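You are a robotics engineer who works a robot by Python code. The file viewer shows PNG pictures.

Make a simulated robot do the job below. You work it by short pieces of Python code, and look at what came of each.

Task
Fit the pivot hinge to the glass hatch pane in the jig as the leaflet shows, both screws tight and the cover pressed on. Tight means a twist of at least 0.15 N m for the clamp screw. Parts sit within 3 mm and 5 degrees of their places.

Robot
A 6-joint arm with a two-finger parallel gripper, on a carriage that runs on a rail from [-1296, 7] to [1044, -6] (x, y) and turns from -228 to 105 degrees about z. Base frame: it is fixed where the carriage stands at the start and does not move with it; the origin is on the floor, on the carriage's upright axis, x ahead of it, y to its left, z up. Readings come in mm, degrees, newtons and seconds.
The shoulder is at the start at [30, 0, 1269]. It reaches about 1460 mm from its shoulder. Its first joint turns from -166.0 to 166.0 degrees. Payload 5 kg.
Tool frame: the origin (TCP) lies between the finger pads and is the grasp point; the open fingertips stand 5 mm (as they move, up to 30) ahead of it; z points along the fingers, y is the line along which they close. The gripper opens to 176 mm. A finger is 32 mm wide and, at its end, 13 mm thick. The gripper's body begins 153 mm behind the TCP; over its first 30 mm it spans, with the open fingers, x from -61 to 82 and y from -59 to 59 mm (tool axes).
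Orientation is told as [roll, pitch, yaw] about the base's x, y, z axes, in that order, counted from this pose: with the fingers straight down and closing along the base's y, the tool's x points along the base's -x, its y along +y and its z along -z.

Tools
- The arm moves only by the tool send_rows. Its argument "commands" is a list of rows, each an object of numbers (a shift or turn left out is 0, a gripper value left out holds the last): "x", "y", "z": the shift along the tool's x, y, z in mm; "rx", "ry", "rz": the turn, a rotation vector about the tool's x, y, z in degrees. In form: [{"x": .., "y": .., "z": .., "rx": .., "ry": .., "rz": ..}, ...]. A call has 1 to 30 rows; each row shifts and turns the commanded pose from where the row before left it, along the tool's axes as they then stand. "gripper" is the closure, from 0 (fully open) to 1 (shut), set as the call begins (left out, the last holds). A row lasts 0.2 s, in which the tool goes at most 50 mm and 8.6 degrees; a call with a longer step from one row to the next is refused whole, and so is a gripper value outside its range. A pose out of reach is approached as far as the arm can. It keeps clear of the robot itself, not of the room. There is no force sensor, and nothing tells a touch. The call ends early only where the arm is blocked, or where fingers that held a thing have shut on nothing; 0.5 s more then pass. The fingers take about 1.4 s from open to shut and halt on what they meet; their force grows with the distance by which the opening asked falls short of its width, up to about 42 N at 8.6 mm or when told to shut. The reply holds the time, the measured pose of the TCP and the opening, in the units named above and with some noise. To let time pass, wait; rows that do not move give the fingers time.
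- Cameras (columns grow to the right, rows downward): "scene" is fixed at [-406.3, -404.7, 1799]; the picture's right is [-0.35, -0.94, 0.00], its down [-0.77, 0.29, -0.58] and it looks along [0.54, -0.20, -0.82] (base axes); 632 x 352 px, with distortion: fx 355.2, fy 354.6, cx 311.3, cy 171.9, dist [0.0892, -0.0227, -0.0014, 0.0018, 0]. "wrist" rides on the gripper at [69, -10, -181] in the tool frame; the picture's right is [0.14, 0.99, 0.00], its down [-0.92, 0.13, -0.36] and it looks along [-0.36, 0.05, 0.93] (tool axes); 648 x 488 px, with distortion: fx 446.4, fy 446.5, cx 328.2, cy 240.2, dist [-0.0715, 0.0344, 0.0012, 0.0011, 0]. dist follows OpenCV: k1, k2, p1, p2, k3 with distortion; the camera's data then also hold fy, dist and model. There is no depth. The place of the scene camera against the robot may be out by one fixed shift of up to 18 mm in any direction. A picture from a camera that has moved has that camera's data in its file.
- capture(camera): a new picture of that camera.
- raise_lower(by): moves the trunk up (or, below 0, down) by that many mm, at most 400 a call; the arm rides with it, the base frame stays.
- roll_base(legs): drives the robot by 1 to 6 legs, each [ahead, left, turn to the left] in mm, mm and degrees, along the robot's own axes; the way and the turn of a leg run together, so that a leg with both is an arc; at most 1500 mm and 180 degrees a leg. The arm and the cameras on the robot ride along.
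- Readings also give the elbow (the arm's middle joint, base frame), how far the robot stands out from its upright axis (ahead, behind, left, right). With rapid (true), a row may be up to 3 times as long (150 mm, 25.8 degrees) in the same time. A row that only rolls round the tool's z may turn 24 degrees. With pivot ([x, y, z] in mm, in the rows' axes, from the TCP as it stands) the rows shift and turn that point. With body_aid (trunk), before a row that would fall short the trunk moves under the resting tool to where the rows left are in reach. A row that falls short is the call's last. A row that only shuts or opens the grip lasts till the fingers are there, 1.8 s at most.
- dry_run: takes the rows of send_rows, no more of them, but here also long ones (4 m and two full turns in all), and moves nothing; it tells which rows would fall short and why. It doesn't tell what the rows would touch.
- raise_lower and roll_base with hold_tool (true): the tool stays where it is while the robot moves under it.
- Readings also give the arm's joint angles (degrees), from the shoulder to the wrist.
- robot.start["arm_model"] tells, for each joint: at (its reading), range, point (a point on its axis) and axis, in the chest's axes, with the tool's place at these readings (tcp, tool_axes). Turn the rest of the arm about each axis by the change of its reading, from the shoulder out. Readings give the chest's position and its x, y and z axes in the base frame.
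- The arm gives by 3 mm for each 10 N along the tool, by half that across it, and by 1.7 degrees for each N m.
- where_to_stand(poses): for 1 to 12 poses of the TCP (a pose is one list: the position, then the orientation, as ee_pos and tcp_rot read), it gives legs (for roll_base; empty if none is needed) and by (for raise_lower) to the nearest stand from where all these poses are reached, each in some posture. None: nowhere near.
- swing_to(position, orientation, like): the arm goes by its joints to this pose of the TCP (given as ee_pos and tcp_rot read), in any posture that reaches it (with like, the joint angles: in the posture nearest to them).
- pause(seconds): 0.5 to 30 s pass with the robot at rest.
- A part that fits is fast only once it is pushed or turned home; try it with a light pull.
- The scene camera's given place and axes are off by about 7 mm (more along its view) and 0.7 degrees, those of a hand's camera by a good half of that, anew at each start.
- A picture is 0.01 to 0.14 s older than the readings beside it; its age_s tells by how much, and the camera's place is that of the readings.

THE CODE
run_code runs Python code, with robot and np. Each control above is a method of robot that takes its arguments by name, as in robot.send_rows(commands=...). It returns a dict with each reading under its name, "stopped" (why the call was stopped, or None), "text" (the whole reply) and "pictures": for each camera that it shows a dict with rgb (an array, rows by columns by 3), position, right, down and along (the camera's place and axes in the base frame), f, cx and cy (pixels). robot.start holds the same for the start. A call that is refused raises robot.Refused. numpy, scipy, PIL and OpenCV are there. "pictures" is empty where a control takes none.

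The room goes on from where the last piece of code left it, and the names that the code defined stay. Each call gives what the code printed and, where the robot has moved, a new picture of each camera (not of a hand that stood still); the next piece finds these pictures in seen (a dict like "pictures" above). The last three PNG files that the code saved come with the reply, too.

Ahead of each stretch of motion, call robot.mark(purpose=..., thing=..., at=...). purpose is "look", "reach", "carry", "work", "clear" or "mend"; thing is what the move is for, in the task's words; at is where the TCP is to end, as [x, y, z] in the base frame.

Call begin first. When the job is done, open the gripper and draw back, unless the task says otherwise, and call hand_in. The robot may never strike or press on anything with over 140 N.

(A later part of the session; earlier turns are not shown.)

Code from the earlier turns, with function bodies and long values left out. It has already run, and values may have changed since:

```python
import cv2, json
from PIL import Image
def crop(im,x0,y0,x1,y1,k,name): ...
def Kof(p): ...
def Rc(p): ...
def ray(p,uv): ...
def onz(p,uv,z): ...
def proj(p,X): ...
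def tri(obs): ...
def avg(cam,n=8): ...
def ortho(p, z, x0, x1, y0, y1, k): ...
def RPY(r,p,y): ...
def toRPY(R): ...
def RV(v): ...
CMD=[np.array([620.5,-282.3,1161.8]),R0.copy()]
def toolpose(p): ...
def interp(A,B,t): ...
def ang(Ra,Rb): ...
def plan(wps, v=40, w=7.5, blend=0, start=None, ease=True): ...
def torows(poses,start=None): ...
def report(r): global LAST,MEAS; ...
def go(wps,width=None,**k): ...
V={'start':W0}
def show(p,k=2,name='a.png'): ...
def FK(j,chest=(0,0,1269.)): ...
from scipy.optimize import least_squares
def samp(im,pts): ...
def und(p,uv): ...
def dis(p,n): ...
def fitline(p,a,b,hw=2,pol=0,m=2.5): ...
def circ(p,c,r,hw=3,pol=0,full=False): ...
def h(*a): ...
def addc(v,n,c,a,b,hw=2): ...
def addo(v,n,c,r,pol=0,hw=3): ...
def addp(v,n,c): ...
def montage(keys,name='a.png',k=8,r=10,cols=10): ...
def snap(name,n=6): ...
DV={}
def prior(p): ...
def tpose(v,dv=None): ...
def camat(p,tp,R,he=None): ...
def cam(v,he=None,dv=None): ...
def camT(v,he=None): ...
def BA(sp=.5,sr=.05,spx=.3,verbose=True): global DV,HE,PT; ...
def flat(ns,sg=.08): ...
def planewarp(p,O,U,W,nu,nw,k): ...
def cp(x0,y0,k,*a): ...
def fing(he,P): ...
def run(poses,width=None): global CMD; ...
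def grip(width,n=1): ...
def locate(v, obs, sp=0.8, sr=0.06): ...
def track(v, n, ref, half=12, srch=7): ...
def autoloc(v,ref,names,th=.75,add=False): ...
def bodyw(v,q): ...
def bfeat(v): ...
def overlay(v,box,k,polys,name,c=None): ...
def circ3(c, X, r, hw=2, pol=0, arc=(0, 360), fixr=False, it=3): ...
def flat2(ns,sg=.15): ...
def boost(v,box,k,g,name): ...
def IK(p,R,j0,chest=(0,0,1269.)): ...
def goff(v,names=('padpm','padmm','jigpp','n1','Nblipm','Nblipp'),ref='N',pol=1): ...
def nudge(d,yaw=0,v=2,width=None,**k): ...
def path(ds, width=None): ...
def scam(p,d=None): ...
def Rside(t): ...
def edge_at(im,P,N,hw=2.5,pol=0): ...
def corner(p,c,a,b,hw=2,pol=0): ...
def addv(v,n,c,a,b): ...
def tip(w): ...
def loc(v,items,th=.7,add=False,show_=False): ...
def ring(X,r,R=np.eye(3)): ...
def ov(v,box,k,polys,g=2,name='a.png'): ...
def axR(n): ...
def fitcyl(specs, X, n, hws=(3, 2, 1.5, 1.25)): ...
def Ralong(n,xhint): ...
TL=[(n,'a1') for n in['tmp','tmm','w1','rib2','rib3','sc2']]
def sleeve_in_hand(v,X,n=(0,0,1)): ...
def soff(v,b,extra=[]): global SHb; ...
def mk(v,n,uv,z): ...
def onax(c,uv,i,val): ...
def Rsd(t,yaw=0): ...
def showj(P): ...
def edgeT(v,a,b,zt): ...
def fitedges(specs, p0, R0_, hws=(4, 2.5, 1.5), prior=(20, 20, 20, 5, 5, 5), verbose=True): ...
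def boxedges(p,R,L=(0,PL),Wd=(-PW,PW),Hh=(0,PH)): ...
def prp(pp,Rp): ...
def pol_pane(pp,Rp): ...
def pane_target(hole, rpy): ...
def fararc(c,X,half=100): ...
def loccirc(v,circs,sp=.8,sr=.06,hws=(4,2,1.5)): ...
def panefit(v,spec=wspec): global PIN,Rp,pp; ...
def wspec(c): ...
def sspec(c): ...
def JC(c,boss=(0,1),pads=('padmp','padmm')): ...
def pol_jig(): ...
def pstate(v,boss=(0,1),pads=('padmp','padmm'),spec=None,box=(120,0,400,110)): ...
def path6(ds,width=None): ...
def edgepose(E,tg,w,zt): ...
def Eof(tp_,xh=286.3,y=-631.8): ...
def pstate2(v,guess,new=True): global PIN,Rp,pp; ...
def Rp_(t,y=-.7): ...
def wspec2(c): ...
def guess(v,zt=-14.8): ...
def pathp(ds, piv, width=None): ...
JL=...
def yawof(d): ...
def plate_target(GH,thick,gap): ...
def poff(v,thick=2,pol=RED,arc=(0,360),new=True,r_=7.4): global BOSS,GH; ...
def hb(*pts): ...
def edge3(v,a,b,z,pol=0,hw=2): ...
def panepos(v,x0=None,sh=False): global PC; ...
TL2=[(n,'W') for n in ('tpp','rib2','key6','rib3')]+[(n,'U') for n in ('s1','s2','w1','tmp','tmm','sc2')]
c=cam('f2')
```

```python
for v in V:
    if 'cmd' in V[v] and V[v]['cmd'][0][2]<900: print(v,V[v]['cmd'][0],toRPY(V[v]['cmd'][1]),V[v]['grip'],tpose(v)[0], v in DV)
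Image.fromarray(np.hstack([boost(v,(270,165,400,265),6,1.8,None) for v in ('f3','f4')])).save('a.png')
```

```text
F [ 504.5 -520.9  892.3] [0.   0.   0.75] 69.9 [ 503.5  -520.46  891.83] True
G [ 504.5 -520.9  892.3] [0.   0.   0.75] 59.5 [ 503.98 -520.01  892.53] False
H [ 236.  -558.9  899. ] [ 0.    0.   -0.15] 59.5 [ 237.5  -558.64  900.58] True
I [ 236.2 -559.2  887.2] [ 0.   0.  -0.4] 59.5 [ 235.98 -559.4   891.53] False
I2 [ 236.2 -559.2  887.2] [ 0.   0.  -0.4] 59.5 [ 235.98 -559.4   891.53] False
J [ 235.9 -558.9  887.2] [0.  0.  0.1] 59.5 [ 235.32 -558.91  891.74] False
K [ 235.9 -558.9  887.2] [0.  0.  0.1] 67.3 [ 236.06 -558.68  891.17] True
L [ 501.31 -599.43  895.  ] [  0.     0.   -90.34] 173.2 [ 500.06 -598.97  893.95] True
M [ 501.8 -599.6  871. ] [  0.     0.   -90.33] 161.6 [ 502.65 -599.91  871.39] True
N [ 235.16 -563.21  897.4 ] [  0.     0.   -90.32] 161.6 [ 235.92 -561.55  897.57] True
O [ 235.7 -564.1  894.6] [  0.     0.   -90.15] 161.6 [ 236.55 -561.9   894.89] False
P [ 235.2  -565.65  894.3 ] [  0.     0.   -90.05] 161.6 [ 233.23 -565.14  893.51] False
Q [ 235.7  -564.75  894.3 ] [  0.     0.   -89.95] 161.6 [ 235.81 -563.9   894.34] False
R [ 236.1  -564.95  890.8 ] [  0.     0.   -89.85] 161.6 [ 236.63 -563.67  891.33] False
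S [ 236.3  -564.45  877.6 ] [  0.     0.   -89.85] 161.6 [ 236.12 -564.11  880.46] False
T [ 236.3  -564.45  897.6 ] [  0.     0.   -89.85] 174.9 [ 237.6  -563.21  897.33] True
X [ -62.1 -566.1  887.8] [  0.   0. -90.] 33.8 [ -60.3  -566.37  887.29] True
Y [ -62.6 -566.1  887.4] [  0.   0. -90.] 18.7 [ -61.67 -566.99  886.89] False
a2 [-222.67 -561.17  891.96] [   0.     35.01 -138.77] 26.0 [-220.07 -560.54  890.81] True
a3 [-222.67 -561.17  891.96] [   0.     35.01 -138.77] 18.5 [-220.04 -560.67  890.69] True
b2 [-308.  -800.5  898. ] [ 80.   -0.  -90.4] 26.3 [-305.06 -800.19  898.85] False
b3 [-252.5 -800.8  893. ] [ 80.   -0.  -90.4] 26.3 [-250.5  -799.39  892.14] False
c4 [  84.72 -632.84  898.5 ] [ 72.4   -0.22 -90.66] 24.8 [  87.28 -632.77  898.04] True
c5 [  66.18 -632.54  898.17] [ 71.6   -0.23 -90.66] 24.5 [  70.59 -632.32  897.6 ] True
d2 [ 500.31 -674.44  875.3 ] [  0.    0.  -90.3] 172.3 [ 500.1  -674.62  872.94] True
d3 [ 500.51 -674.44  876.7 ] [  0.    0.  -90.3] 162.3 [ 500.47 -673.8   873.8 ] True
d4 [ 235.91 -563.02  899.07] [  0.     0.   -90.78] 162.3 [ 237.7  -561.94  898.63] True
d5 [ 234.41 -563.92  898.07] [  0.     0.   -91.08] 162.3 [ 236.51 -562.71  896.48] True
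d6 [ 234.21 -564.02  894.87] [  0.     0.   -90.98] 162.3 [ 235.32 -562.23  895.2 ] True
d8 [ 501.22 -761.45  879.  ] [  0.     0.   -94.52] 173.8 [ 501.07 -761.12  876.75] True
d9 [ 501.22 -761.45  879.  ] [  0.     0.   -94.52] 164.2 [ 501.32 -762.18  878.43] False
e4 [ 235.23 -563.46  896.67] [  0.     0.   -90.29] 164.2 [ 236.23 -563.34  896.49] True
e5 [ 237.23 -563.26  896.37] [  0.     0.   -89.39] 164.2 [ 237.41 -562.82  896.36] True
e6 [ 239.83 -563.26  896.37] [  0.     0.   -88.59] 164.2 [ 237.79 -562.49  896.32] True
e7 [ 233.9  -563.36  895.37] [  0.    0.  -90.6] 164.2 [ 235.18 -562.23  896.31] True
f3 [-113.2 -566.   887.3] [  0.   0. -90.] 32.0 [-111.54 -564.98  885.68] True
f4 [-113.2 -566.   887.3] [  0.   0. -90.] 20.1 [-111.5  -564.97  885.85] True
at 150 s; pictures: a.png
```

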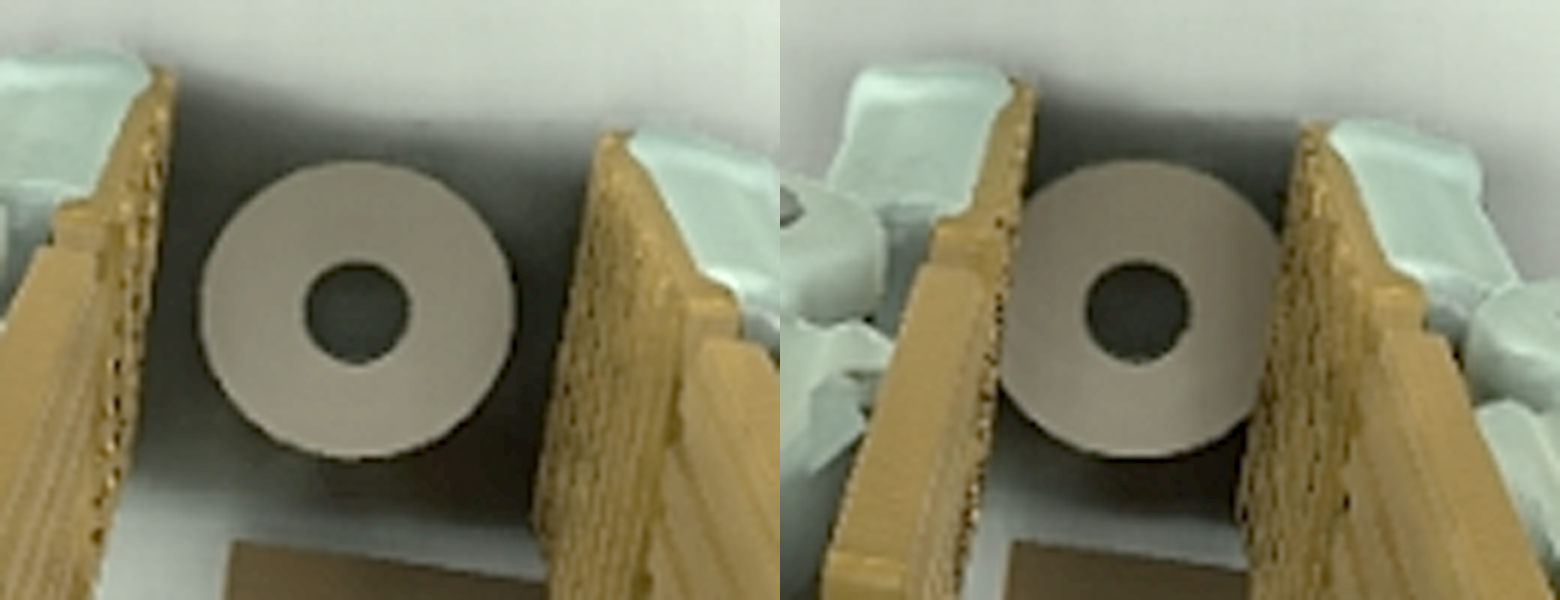

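```python
print([(v,V[v]['grip']) for v in V if 'grip' in V[v]])
ims=[]
for v in ('f1','K','f2','f3','f5'):
    c=camT(v);w=V[v]['grip'];row=[]
    for s in(-1,1):
        u=proj(c,[16,s*w/2,tip(w)])[0];x0,y0=int(u[0])-16,int(u[1])-12
        im=boost(v,(x0,y0,x0+32,y0+32),10,1.8,None)
        for dz in(-8,-4,0,4):
            q=(proj(c,[16,s*w/2,tip(w)+dz])[0]-[x0,y0]+.5)*10-.5;cv2.circle(im,(int(q[0]),int(q[1])),2,(255,0,0) if dz==0 else (0,0,255),-1)
        row.append(im)
    ims.append(np.vstack(row))
Image.fromarray(np.hstack(ims)).save('a.png')
```

```text
[('A', 176.1), ('B', 176.1), ('C', 176.1), ('D', 176.1), ('E', 69.9), ('F', 69.9), ('G', 59.5), ('H', 59.5), ('I', 59.5), ('I2', 59.5), ('J', 59.5), ('K', 67.3), ('L', 173.2), ('M', 161.6), ('N', 161.6), ('O', 161.6), ('P', 161.6), ('Q', 161.6), ('R', 161.6), ('S', 161.6), ('T', 174.9), ('U', 174.9), ('V', 33.8), ('W', 33.8), ('X', 33.8), ('Y', 18.7), ('Z', 18.7), ('Z1', 18.7), ('Z2', 18.7), ('Z3', 18.7), ('Z4', 18.7), ('Z5', 18.5), ('Z6', 30.4), ('a1', 30.4), ('a2', 26.0), ('a3', 18.5), ('a4', 18.5), ('a5', 18.5), ('a6', 18.5), ('a7', 18.5), ('a8', 35.9), ('b1', 26.3), ('b2', 26.3), ('b3', 26.3), ('b4', 9.9), ('b5', 9.9), ('b6', 9.9), ('b7', 9.9), ('b8', 9.9), ('b9', 9.9), ('c1', 9.9), ('c2', 25.3), ('c3', 25.3), ('c4', 24.8), ('c5', 24.5), ('c6', 24.5), ('d1', 24.5), ('d2', 172.3), ('d3', 162.3), ('d4', 162.3), ('d5', 162.3), ('d6', 162.3), ('d7', 173.8), ('d8', 173.8), ('d9', 164.2), ('e1', 164.2), ('e2', 164.2), ('e3', 164.2), ('e4', 164.2), ('e5', 164.2), ('e6', 164.2), ('e7', 164.2), ('f1', 174.9), ('f2', 38.1), ('f3', 32.0), ('f4', 20.1), ('f5', 20.1)]
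at 150 s; pictures: a.png
```

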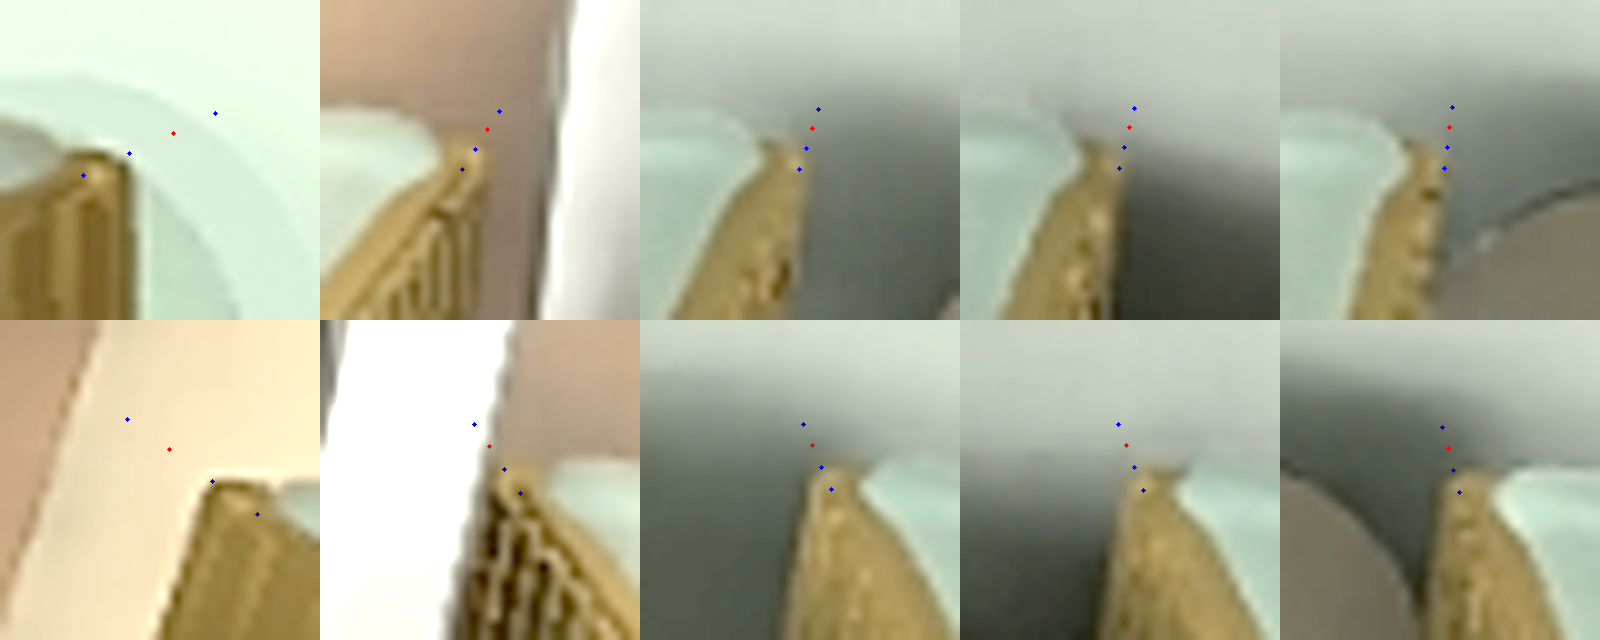

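```python
for v in ('S','R','K','J','I'):
    try: loc(v,JL,th=.55)
    except Exception as e: print(v,e)
Image.fromarray(np.hstack([boost('K',(150,80,550,380),2,1.5,None),boost('S',(0,80,648,380),2,1.5,None)])).save('a.png')
boost('f1',(500,200,648,380),6,1.8,'b.png');
S_=avg('scene',10);crop(S_['rgb'],300,230,390,345,9,'c.png')
```

```text
['n1', 'tabR', 'n5', 'n6', 'jigpp'] S tcp [ 236.89 -563.68  880.77] vs cmd [0.59 0.77 3.17] res [0.54 0.03 0.27 0.49 0.4 ]
['n1', 'tabR', 'n5', 'n6', 'jigpp'] R tcp [ 236.08 -563.6   891.19] vs cmd [-0.02  1.35  0.39] res [0.47 0.14 0.29 0.32 0.1 ]
['n1', 'tabR', 'jigpp'] K tcp [ 236.1  -558.74  891.45] vs cmd [0.2  0.16 4.25] res [0.11 0.44 0.47]
['n1', 'tabR', 'jigpp'] J tcp [ 235.72 -559.22  892.17] vs cmd [-0.18 -0.32  4.97] res [0.11 0.38 0.5 ]
['n1', 'tabR', 'jigpp'] I tcp [ 236.24 -559.1   892.06] vs cmd [0.04 0.1  4.86] res [0.1  0.25 0.51]
at 150 s; pictures: b.png, c.png
```

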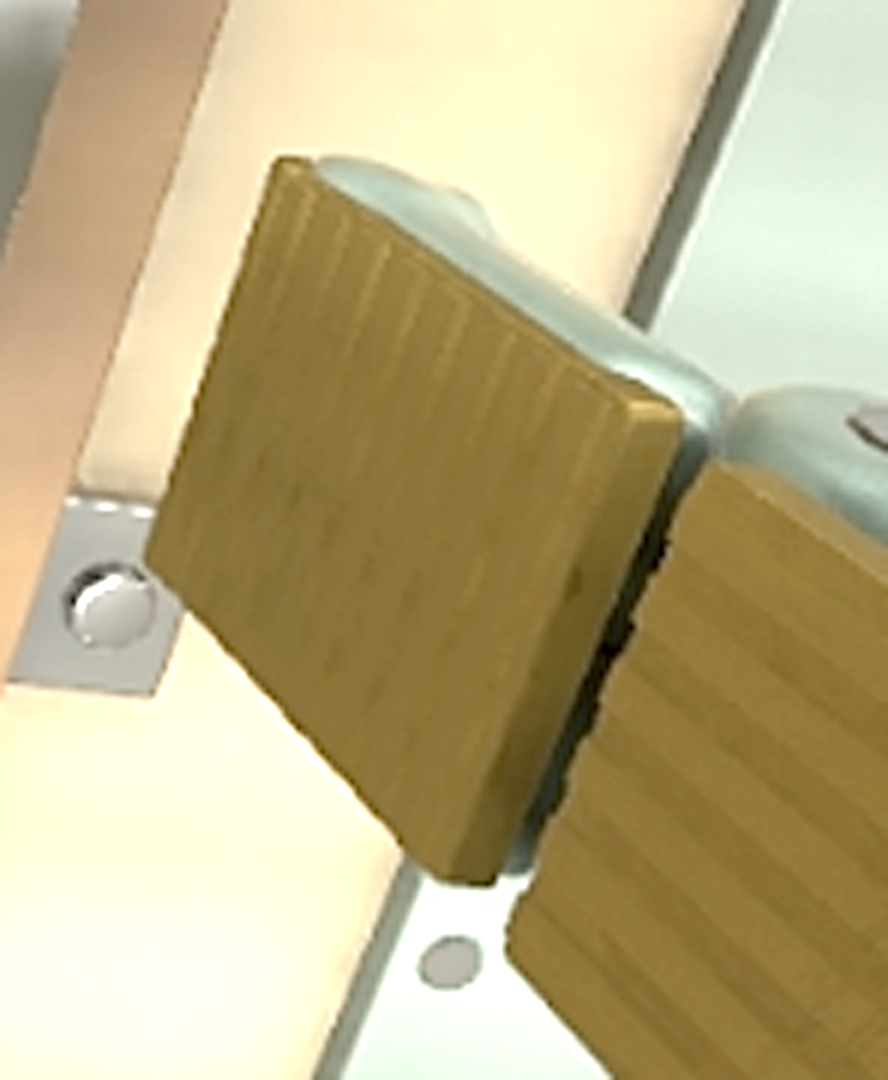

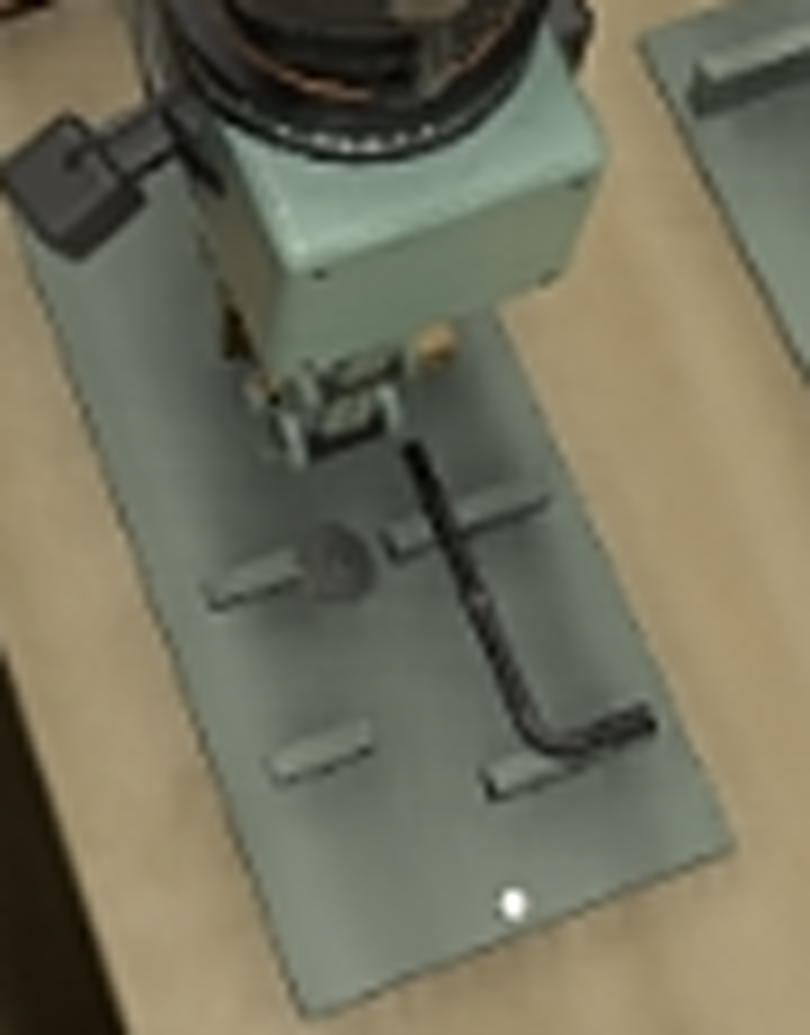

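```python
c=camT('f3')
for z in (24,26,28):
    a=onz(c,(371.2,186.7),z);b=onz(c,(358.2,252.1),z);print(z,a,b)
robot.mark(purpose="mend",thing="washer",at=[-111.5,-565.5,884.5])
p0=CMD[0].copy()
path([(0,0,-2),(0,-.1,-6),(0,-.2,-11),(0,-.3,-15),(0,-.4,-18.5),(0,-.4,-20.5),(0,-.4,-21.8),(0,-.4,-22.5)],width=31)
snap('f6',12);loc('f6',TL2,th=.6)
print('washer in tool',circ3(camT('f6'),tpose('f6')[1].T@(np.array([-111.62,-565.83,860])-tpose('f6')[0]),12))
boost('f6',(270,165,400,265),6,1.8,'a.png');
```

```text
24 [16.09 16.45 24.  ] [-15.9   15.98  24.  ]
26 [15.61 16.73 26.  ] [-16.7   16.25  26.  ]
28 [15.14 17.01 28.  ] [-17.51  16.53  28.  ]
t 151.2 stop None grip 30.9 | cmd [-113.2 -566.4  884.8] [  0.   0. -90.] | cam-cmd [-0.01  2.08 -0.87] [ 0.07 -0.07 -0.19] | ee-cmd [ 1.7  2.4 -0.5] | j [104.2, 35.3, 0.0, 129.0, -0.1, 16.0, -14.0]
['tpp', 'rib2', 's2', 'w1', 'sc2'] f6 tcp [-113.2  -564.07  884.78] vs cmd [-0.    2.33 -0.02] res [0.38 0.31 0.73 0.4  0.66]
washer in tool (array([-1.85,  1.7 , 24.78]), 11.98, 0.055, 90)
at 151 s; pictures: scene, wrist, a.png
```

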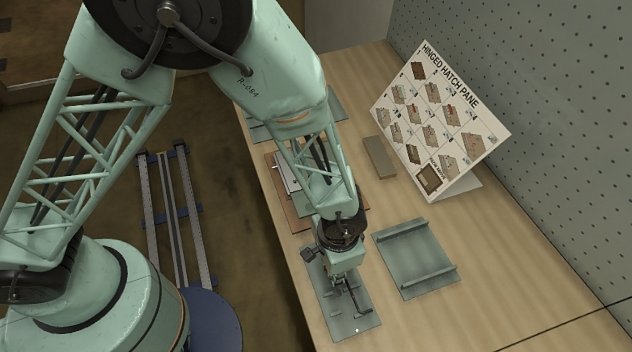

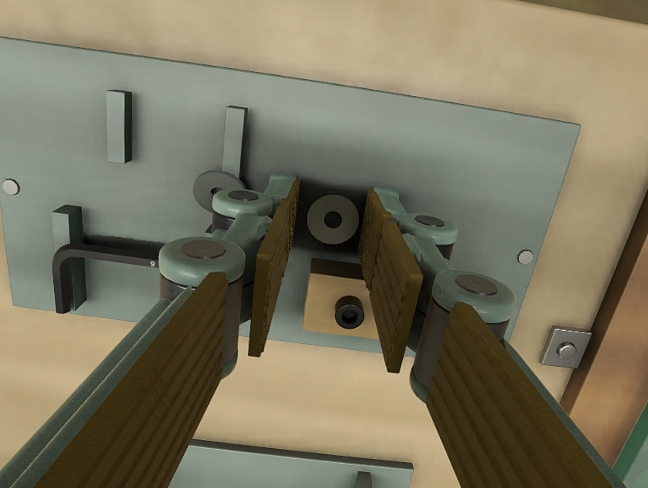

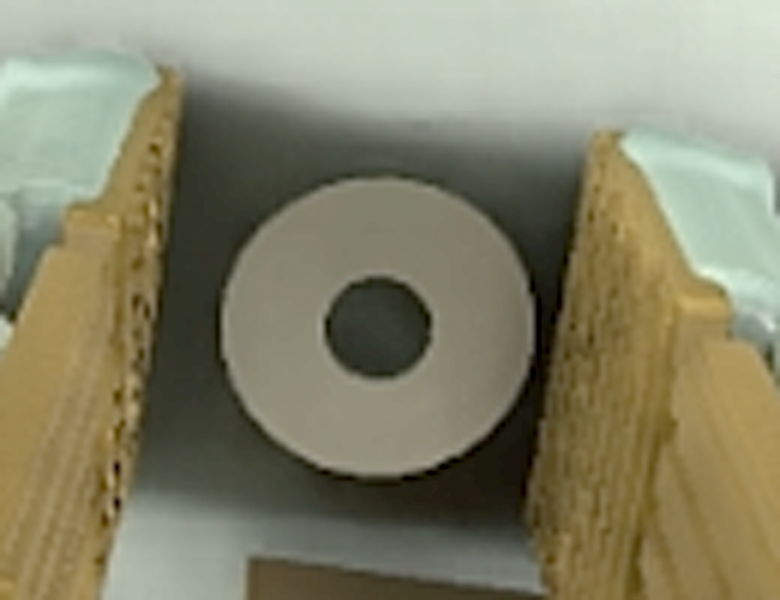

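```python
path([(.5,-.4,-.4),(.9,-.7,-1.1),(1,-.8,-1.8),(1,-.8,-2.2)])
snap('f7',12);loc('f7',TL2,th=.6)
print('washer in tool',circ3(camT('f7'),tpose('f7')[1].T@(np.array([-111.62,-565.83,860])-tpose('f7')[0]),12))
boost('f7',(270,165,400,265),6,1.8,'a.png');
```

```text
t 152.1 stop None grip 30.9 | cmd [-112.2 -567.2  882.6] [  0.   0. -90.] | cam-cmd [0.56 3.8  2.1 ] [ 0.23  0.14 -0.17] | ee-cmd [0.7 2.2 3.3] | j [104.0, 35.3, 0.0, 128.9, -0.4, 16.0, -13.5]
['tpp', 'rib2', 'key6', 's2', 'w1', 'sc2'] f7 tcp [-112.06 -564.61  884.75] vs cmd [0.14 2.59 2.15] res [0.31 0.26 0.36 0.4  0.54 0.76]
washer in tool (array([-1.34,  0.65, 24.74]), 12.01, 0.005, 90)
at 152 s; pictures: scene, wrist, a.png
```

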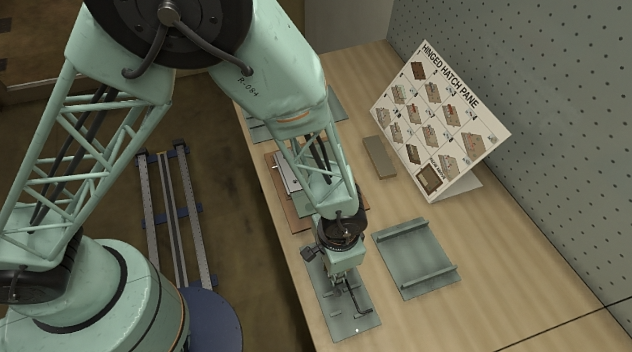

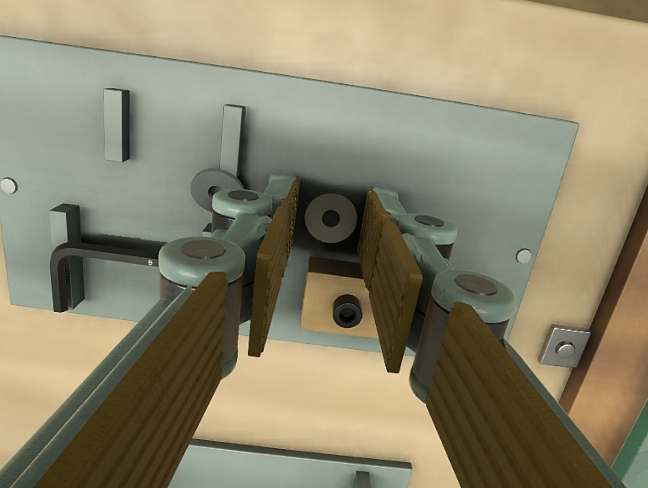

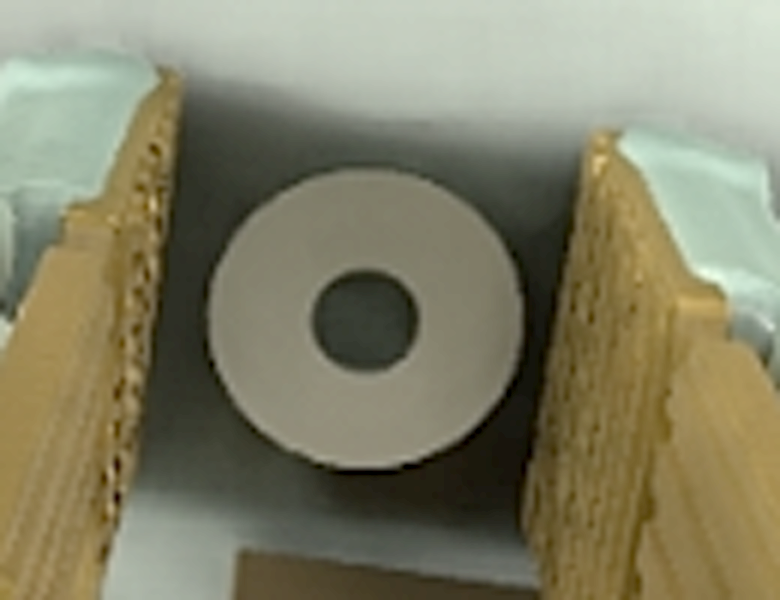

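```python
path([(.2,0,1.2),(.3,0,2.4),(.3,0,2.4),(.3,0,2.4)],width=22)
snap('f8',12);loc('f8',TL2,th=.6)
print('washer in tool',circ3(camT('f8'),tpose('f8')[1].T@(np.array([-111.62,-565.83,860])-tpose('f8')[0]),4.17), 'world',circ3(cam('f8'),[-111.62,-565.83,860],4.17),circ3(cam('f7'),[-111.62,-565.83,860],4.17))
Image.fromarray(np.hstack([boost(v,(280,165,390,275),6,1.8,None) for v in ('f4','f8')])).save('a.png')
```

```text
t 153.2 stop None grip 22.2 | cmd [-111.9 -567.2  885. ] [  0.   0. -90.] | cam-cmd [2.16 2.7  1.14] [ 0.11  0.21 -0.22] | ee-cmd [1.4 1.4 1. ] | j [103.7, 35.2, 0.0, 128.9, -1.2, 15.9, -12.5]
['tpp', 'rib2', 'key6', 's2', 'w1', 'sc2'] f8 tcp [-110.52 -565.96  885.49] vs cmd [1.38 1.24 0.49] res [0.04 0.34 0.16 0.4  2.45 0.73]
washer in tool (array([-1.14, -1.35, 25.49]), 4.09, 0.143, 90) world (array([-111.98, -567.02,  860.  ]), 4.09, 0.151, 90) (array([-111.48, -565.83,  860.  ]), 4.16, 0.002, 90)
at 153 s; pictures: scene, wrist, a.png
```

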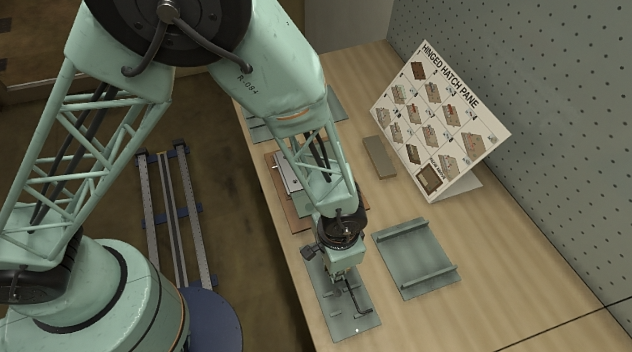

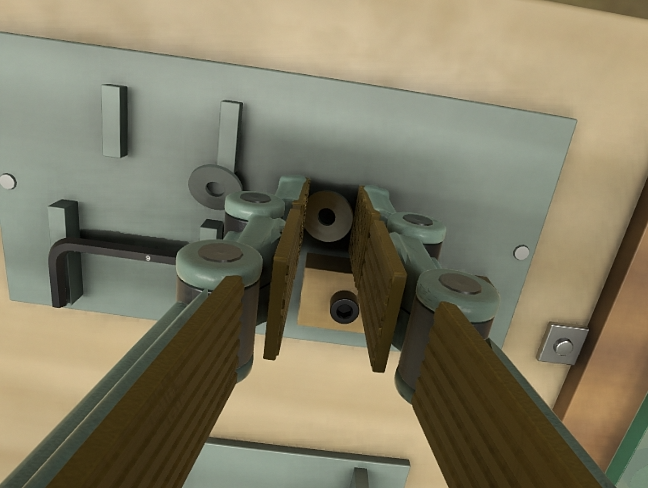

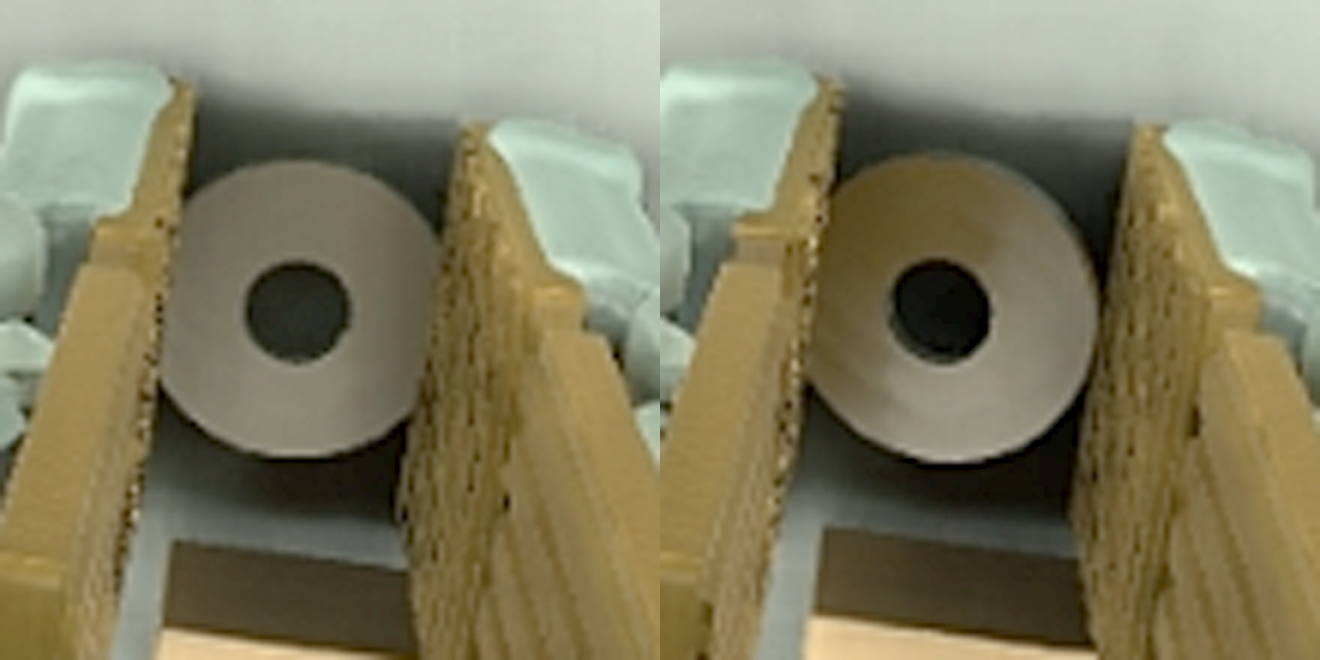

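```python
def fitwasher(c,X,n,arcs=((12,(0,360)),(4.17,(0,360))),hws=(2.5,1.5,1.2),pr=(3,3,3,20,20),z=None):
    X=np.array(X,float);n=np.array(n,float)/np.linalg.norm(n)
    a=np.array([1.,0,0])-n*n[0];a/=np.linalg.norm(a);b=np.array([0,1.,0])-n*n[1]-a*a[1];b/=np.linalg.norm(b)
    L=np.concatenate([[r*(np.cos(t)*a+np.sin(t)*b) for t in np.radians(np.concatenate([np.arange(p,q,5.) for p,q in np.reshape(arc,(-1,2))]))] for r,arc in arcs])
    x=np.zeros(5);W=lambda x,L:(X+x[:3])+L@RV(a*x[3]+b*x[4]).T
    for hw in hws:
        P=proj(c,W(x,L));t=proj(c,W(x,L+np.cross(n,L)*1e-3))-P;nn=np.c_[t[:,1],-t[:,0]];nn/=np.linalg.norm(nn,axis=1)[:,None]
        keep=[];E=[]
        for i in range(len(P)):
            x0,y0=np.maximum(P[i].astype(int)-10,0);e,w=edge_at(c['rgb'][y0:y0+22,x0:x0+22],P[i:i+1]-[x0,y0],nn[i:i+1],hw,0)
            if len(e): keep.append(i);E.append(e[0]+[x0,y0])
        o=least_squares(lambda x:np.r_[((proj(c,W(x,L[keep]))-E)*nn[keep]).sum(1),.2*x/pr],x,loss='cauchy',f_scale=.2);x=o.x
    return X+x[:3],RV(a*x[3]+b*x[4])@n,round(float(np.median(abs(o.fun))),3),len(keep)
def wring(X,n,r):
    a=np.array([1.,0,0])-n*n[0];a/=np.linalg.norm(a);b=np.cross(n,a);t=np.linspace(0,2*np.pi,48);return X+r*(np.outer(np.cos(t),a)+np.outer(np.sin(t),b))
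def ovT(v,box,k,polys,g=1.8,name='a.png'):
    im=boost(v,box,k,g,None);c=camT(v)
    for P,col in polys:
        uv=(proj(c,P)-box[:2]+.5)*k-.5;cv2.polylines(im,[np.int32(uv*16)],True,col,1,cv2.LINE_AA,4)
    if name: Image.fromarray(im).save(name)
    return im
for v in('f3','f7'): print(v,fitwasher(camT(v),[-1.2,.3,25.5],[0,0,-1]))
snap('f8',30)
r=fitwasher(camT('f8'),[-1,-1.3,24],[-.1,-.2,-1],arcs=((12,(-45,0,100,230)),(4.17,(-30,130))));print(r)
Image.fromarray(np.hstack([boost('f8',(292,180,364,252),10,2,None),ovT('f8',(292,180,364,252),10,[(wring(r[0],r[1],12),(0,255,255)),(wring(r[0],r[1],4.17),(0,255,255)),(wring(r[0]-2*r[1],r[1],12),(255,0,255)),(wring(r[0]-2*r[1],r[1],4.17),(255,0,255))],g=2,name=None)])).save('a.png')
```

```text
f3 (array([-1.05, -0.07, 25.79]), array([-0.02,  0.  , -1.  ]), 0.075, 144)
f7 (array([-1.37,  0.65, 24.84]), array([ 0.  , -0.01, -1.  ]), 0.064, 144)
(array([ 0.14, -1.7 , 21.72]), array([-0.03, -0.27, -0.96]), 0.076, 67)
at 153 s; pictures: a.png
```

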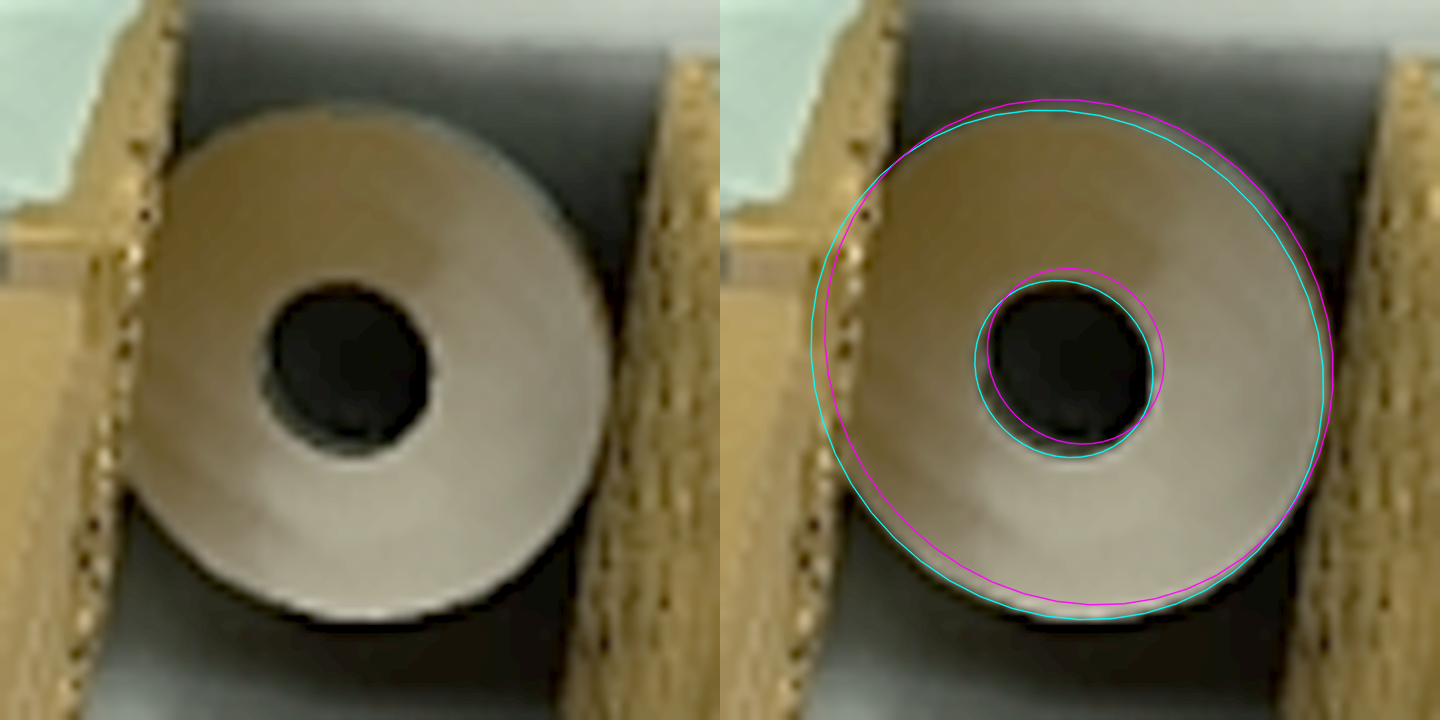

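```python
path([(-.2,0,.6),(-.4,0,1.2),(-.5,0,1.6),(-.5,0,1.6)],width=29)
snap('f9',12);TL3=[t for t in TL2 if t[0]!='w1'];loc('f9',TL3,th=.6)
r=fitwasher(camT('f9'),tpose('f9')[1].T@(np.array([-111.6,-565.9,860])-tpose('f9')[0]),[0,0,-1],hws=(4,2.5,1.5,1.2));print(r,tpose('f9')[0]+tpose('f9')[1]@r[0])
ovT('f9',(280,170,380,260),8,[(wring(r[0],r[1],12),(0,255,255)),(wring(r[0],r[1],4.17),(0,255,255))],g=2);
```

```text
t 154.4 stop None grip 29.1 | cmd [-112.4 -567.2  886.6] [  0.   0. -90.] | cam-cmd [ 0.64  2.89 -0.99] [ 0.04  0.24 -0.25] | ee-cmd [0.  2.5 0. ] | j [103.9, 35.2, 0.0, 129.0, -1.1, 15.9, -12.8]
['tpp', 'rib2', 'key6', 's2', 'tmm', 'sc2'] f9 tcp [-112.   -565.35  885.83] vs cmd [ 0.4   1.85 -0.77] res [0.12 0.44 0.95 0.72 0.58 0.44]
(array([-1.58, -1.17, 25.87]), array([-0.01, -0.02, -1.  ]), 0.068, 144) [-113.31 -566.9   859.97]
at 154 s; pictures: scene, wrist, a.png
```

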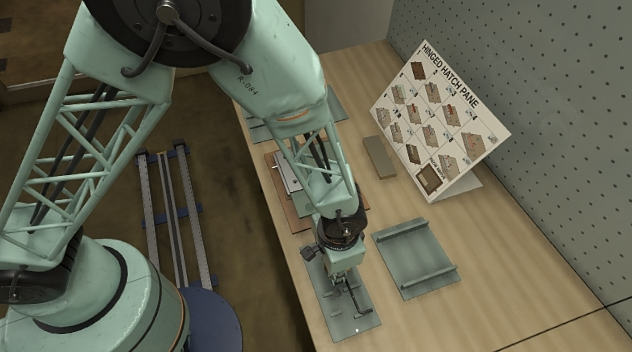

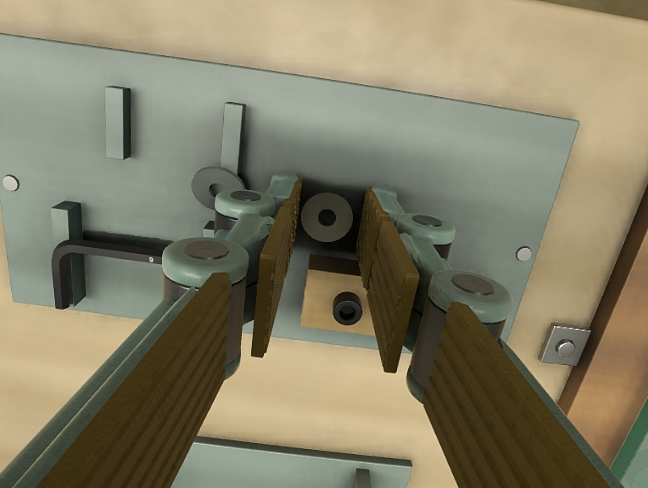

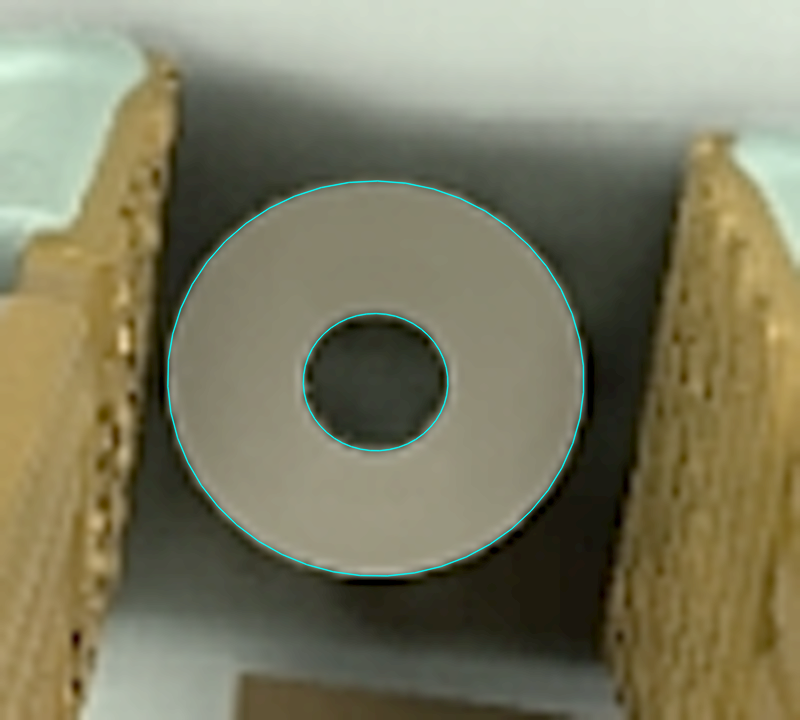

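```python
def wstate(v,guess,n=(0,0,-1),arcs=((12,(-45,45,135,225)),(4.17,(0,360))),L=None):
    global WH
    snap(v,14)
    if L: loc(v,L,th=.6)
    r=fitwasher(camT(v),guess,n,arcs=arcs,hws=(3.5,2.5,1.5,1.2));print('in tool',r,'world',tpose(v)[0]+tpose(v)[1]@r[0]);WH=r
    u=proj(camT(v),r[0])[0].astype(int);box=(u[0]-45,u[1]-45,u[0]+45,u[1]+45)
    Image.fromarray(np.hstack([boost(v,box,7,2,None),ovT(v,box,7,[(wring(r[0],r[1],12),(0,255,255)),(wring(r[0],r[1],4.17),(0,255,255))],g=2,name=None)])).save('a.png')
grip(16)
wstate('g1',[-1.58,-.5,25.87],L=TL3)
```

```text
t 155.2 stop None grip 16.3 | cmd [-112.4 -567.2  886.6] [  0.   0. -90.] | cam-cmd [ 0.72  3.   -0.89] [ 0.04  0.25 -0.24] | ee-cmd [0.1 2.6 0.1] | j [103.9, 35.2, 0.0, 129.0, -1.1, 15.9, -12.7]
['tpp', 'rib2', 'key6', 's2', 'tmm'] g1 tcp [-111.94 -565.21  885.83] vs cmd [ 0.46  1.99 -0.77] res [0.08 0.52 0.45 0.56 0.59]
in tool (array([-2.3 , -0.73, 27.94]), array([ 0.04,  0.  , -1.  ]), 0.078, 107) world [-112.83 -567.49  857.9 ]
at 155 s; pictures: scene, wrist, a.png
```

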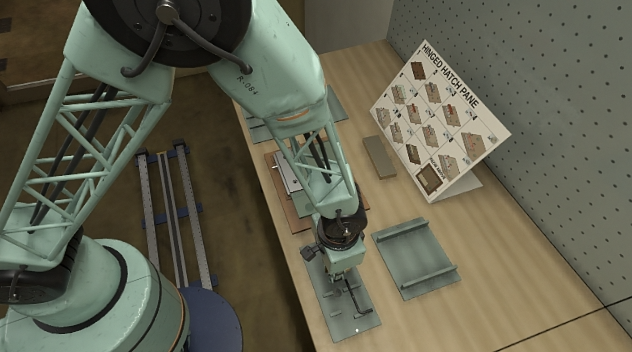

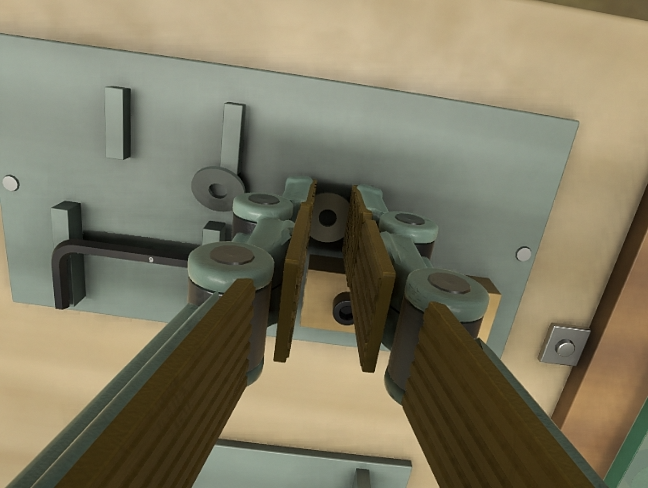

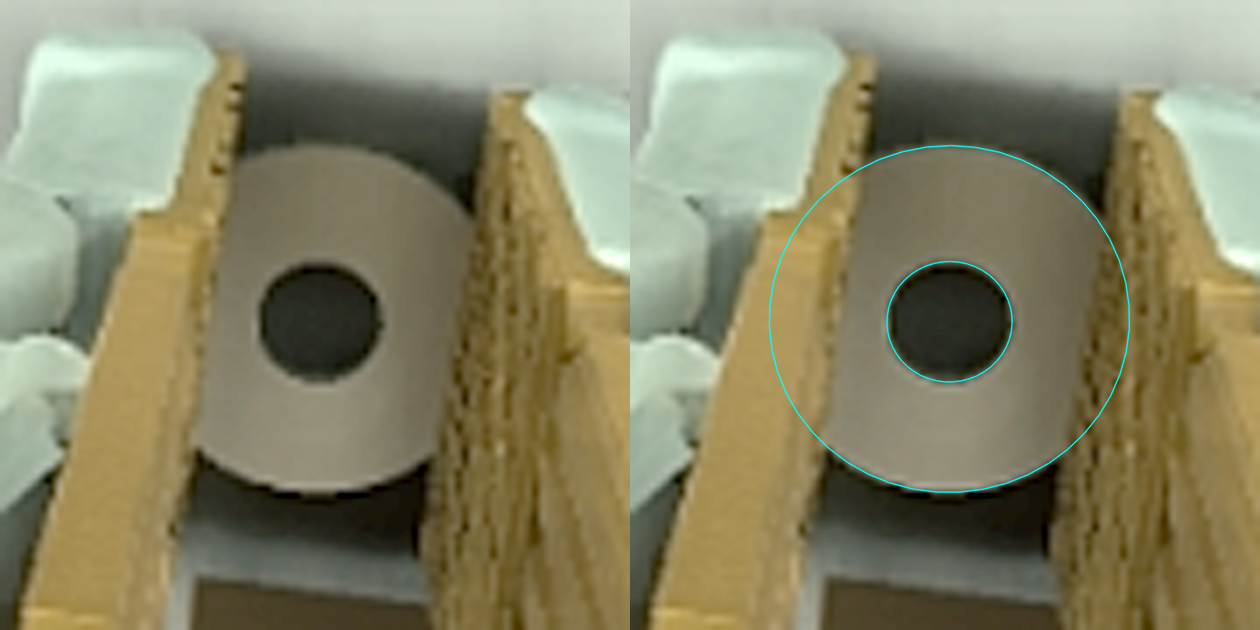

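```python
print(circ3(camT('f9'),[-1.58,-1.1,25.87],4.17),circ3(camT('g1'),[-1.58,-.8,25.87],4.17))
grip(12.6)
wstate('g2',[-1.58,-.3,25.87],L=TL3,arcs=((12,(-28,28,152,208)),(4.17,(0,360))))
print(circ3(camT('g2'),[-1.58,-.3,25.87],4.17))
```

```text
(array([-1.57, -1.16, 25.87]), 4.15, 0.053, 90) (array([-1.64, -0.84, 25.87]), 4.13, 0.058, 90)
t 155.9 stop None grip 13.3 | cmd [-112.4 -567.2  886.6] [  0.   0. -90.] | cam-cmd [ 0.72  2.87 -0.88] [ 0.03  0.25 -0.24] | ee-cmd [0.1 2.5 0.1] | j [103.9, 35.2, 0.0, 129.0, -1.1, 15.9, -12.7]
['tpp', 'rib2', 'key6', 's2', 'tmm'] g2 tcp [-111.92 -565.32  885.9 ] vs cmd [ 0.48  1.88 -0.7 ] res [0.18 0.56 0.46 0.6  0.56]
in tool (array([-2.34, -0.71, 28.39]), array([ 0.05, -0.  , -1.  ]), 0.089, 96) world [-112.8  -567.63  857.51]
(array([-1.53, -0.83, 25.87]), 4.12, 0.052, 90)
at 156 s; pictures: scene, wrist, a.png
```

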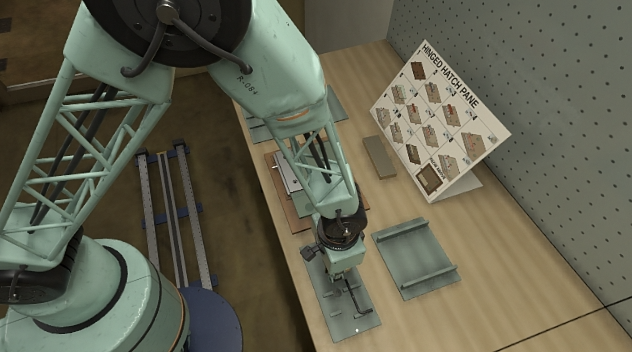

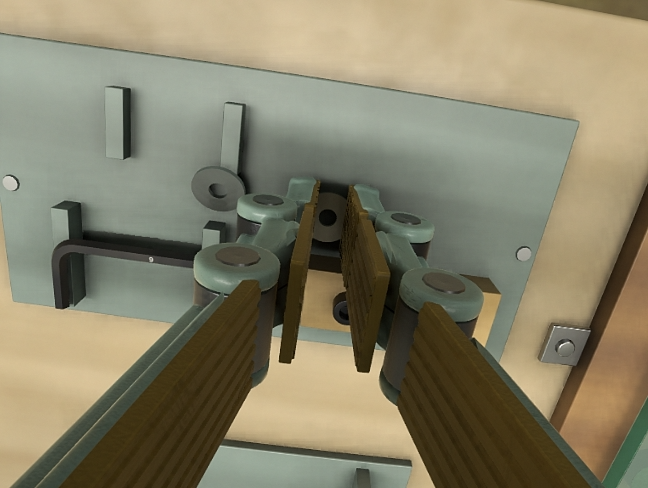

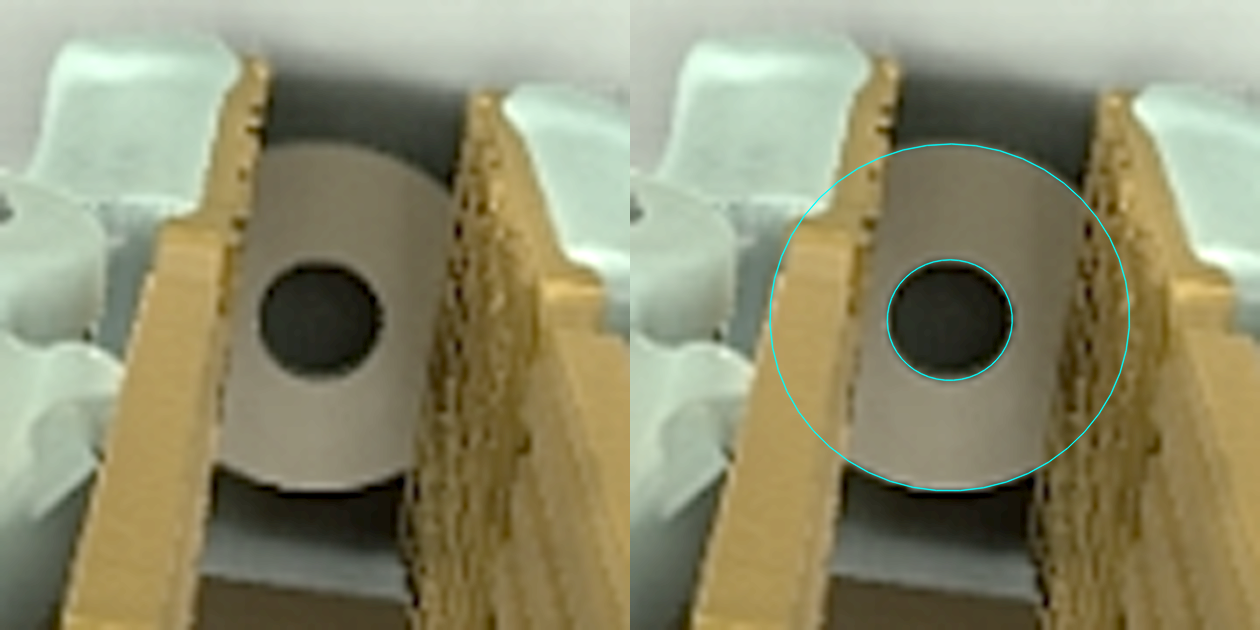

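```python
path([(0,0,0),(0,0,0),(-.4,-.3,-.3),(-.6,-.5,-1),(-.6,-.5,-1.9),(-.6,-.5,-2.7)],width=29)
wstate('g3',[-1.2,-.3,25],L=TL3,arcs=((12,(0,360)),(4.17,(0,360))))
print(toRPY(tpose('g3')[1]))
```

```text
t 157.8 stop None grip 29.1 | cmd [-113.  -567.7  883.9] [  0.   0. -90.] | cam-cmd [0.48 2.14 1.37] [ 0.09  0.14 -0.23] | ee-cmd [1.4 2.5 2.1] | j [104.0, 35.3, 0.0, 128.9, -0.7, 15.9, -13.2]
['tpp', 'rib2', 'key6', 's2', 'sc2'] g3 tcp [-112.15 -566.1   884.53] vs cmd [0.85 1.6  0.63] res [0.12 0.15 0.73 0.75 0.71]
in tool (array([-1.08, -0.79, 25.13]), array([ 0.  , -0.01, -1.  ]), 0.063, 144) world [-113.01 -567.13  859.4 ]
[ -0.15   0.11 -90.12]
at 158 s; pictures: scene, wrist, a.png
```

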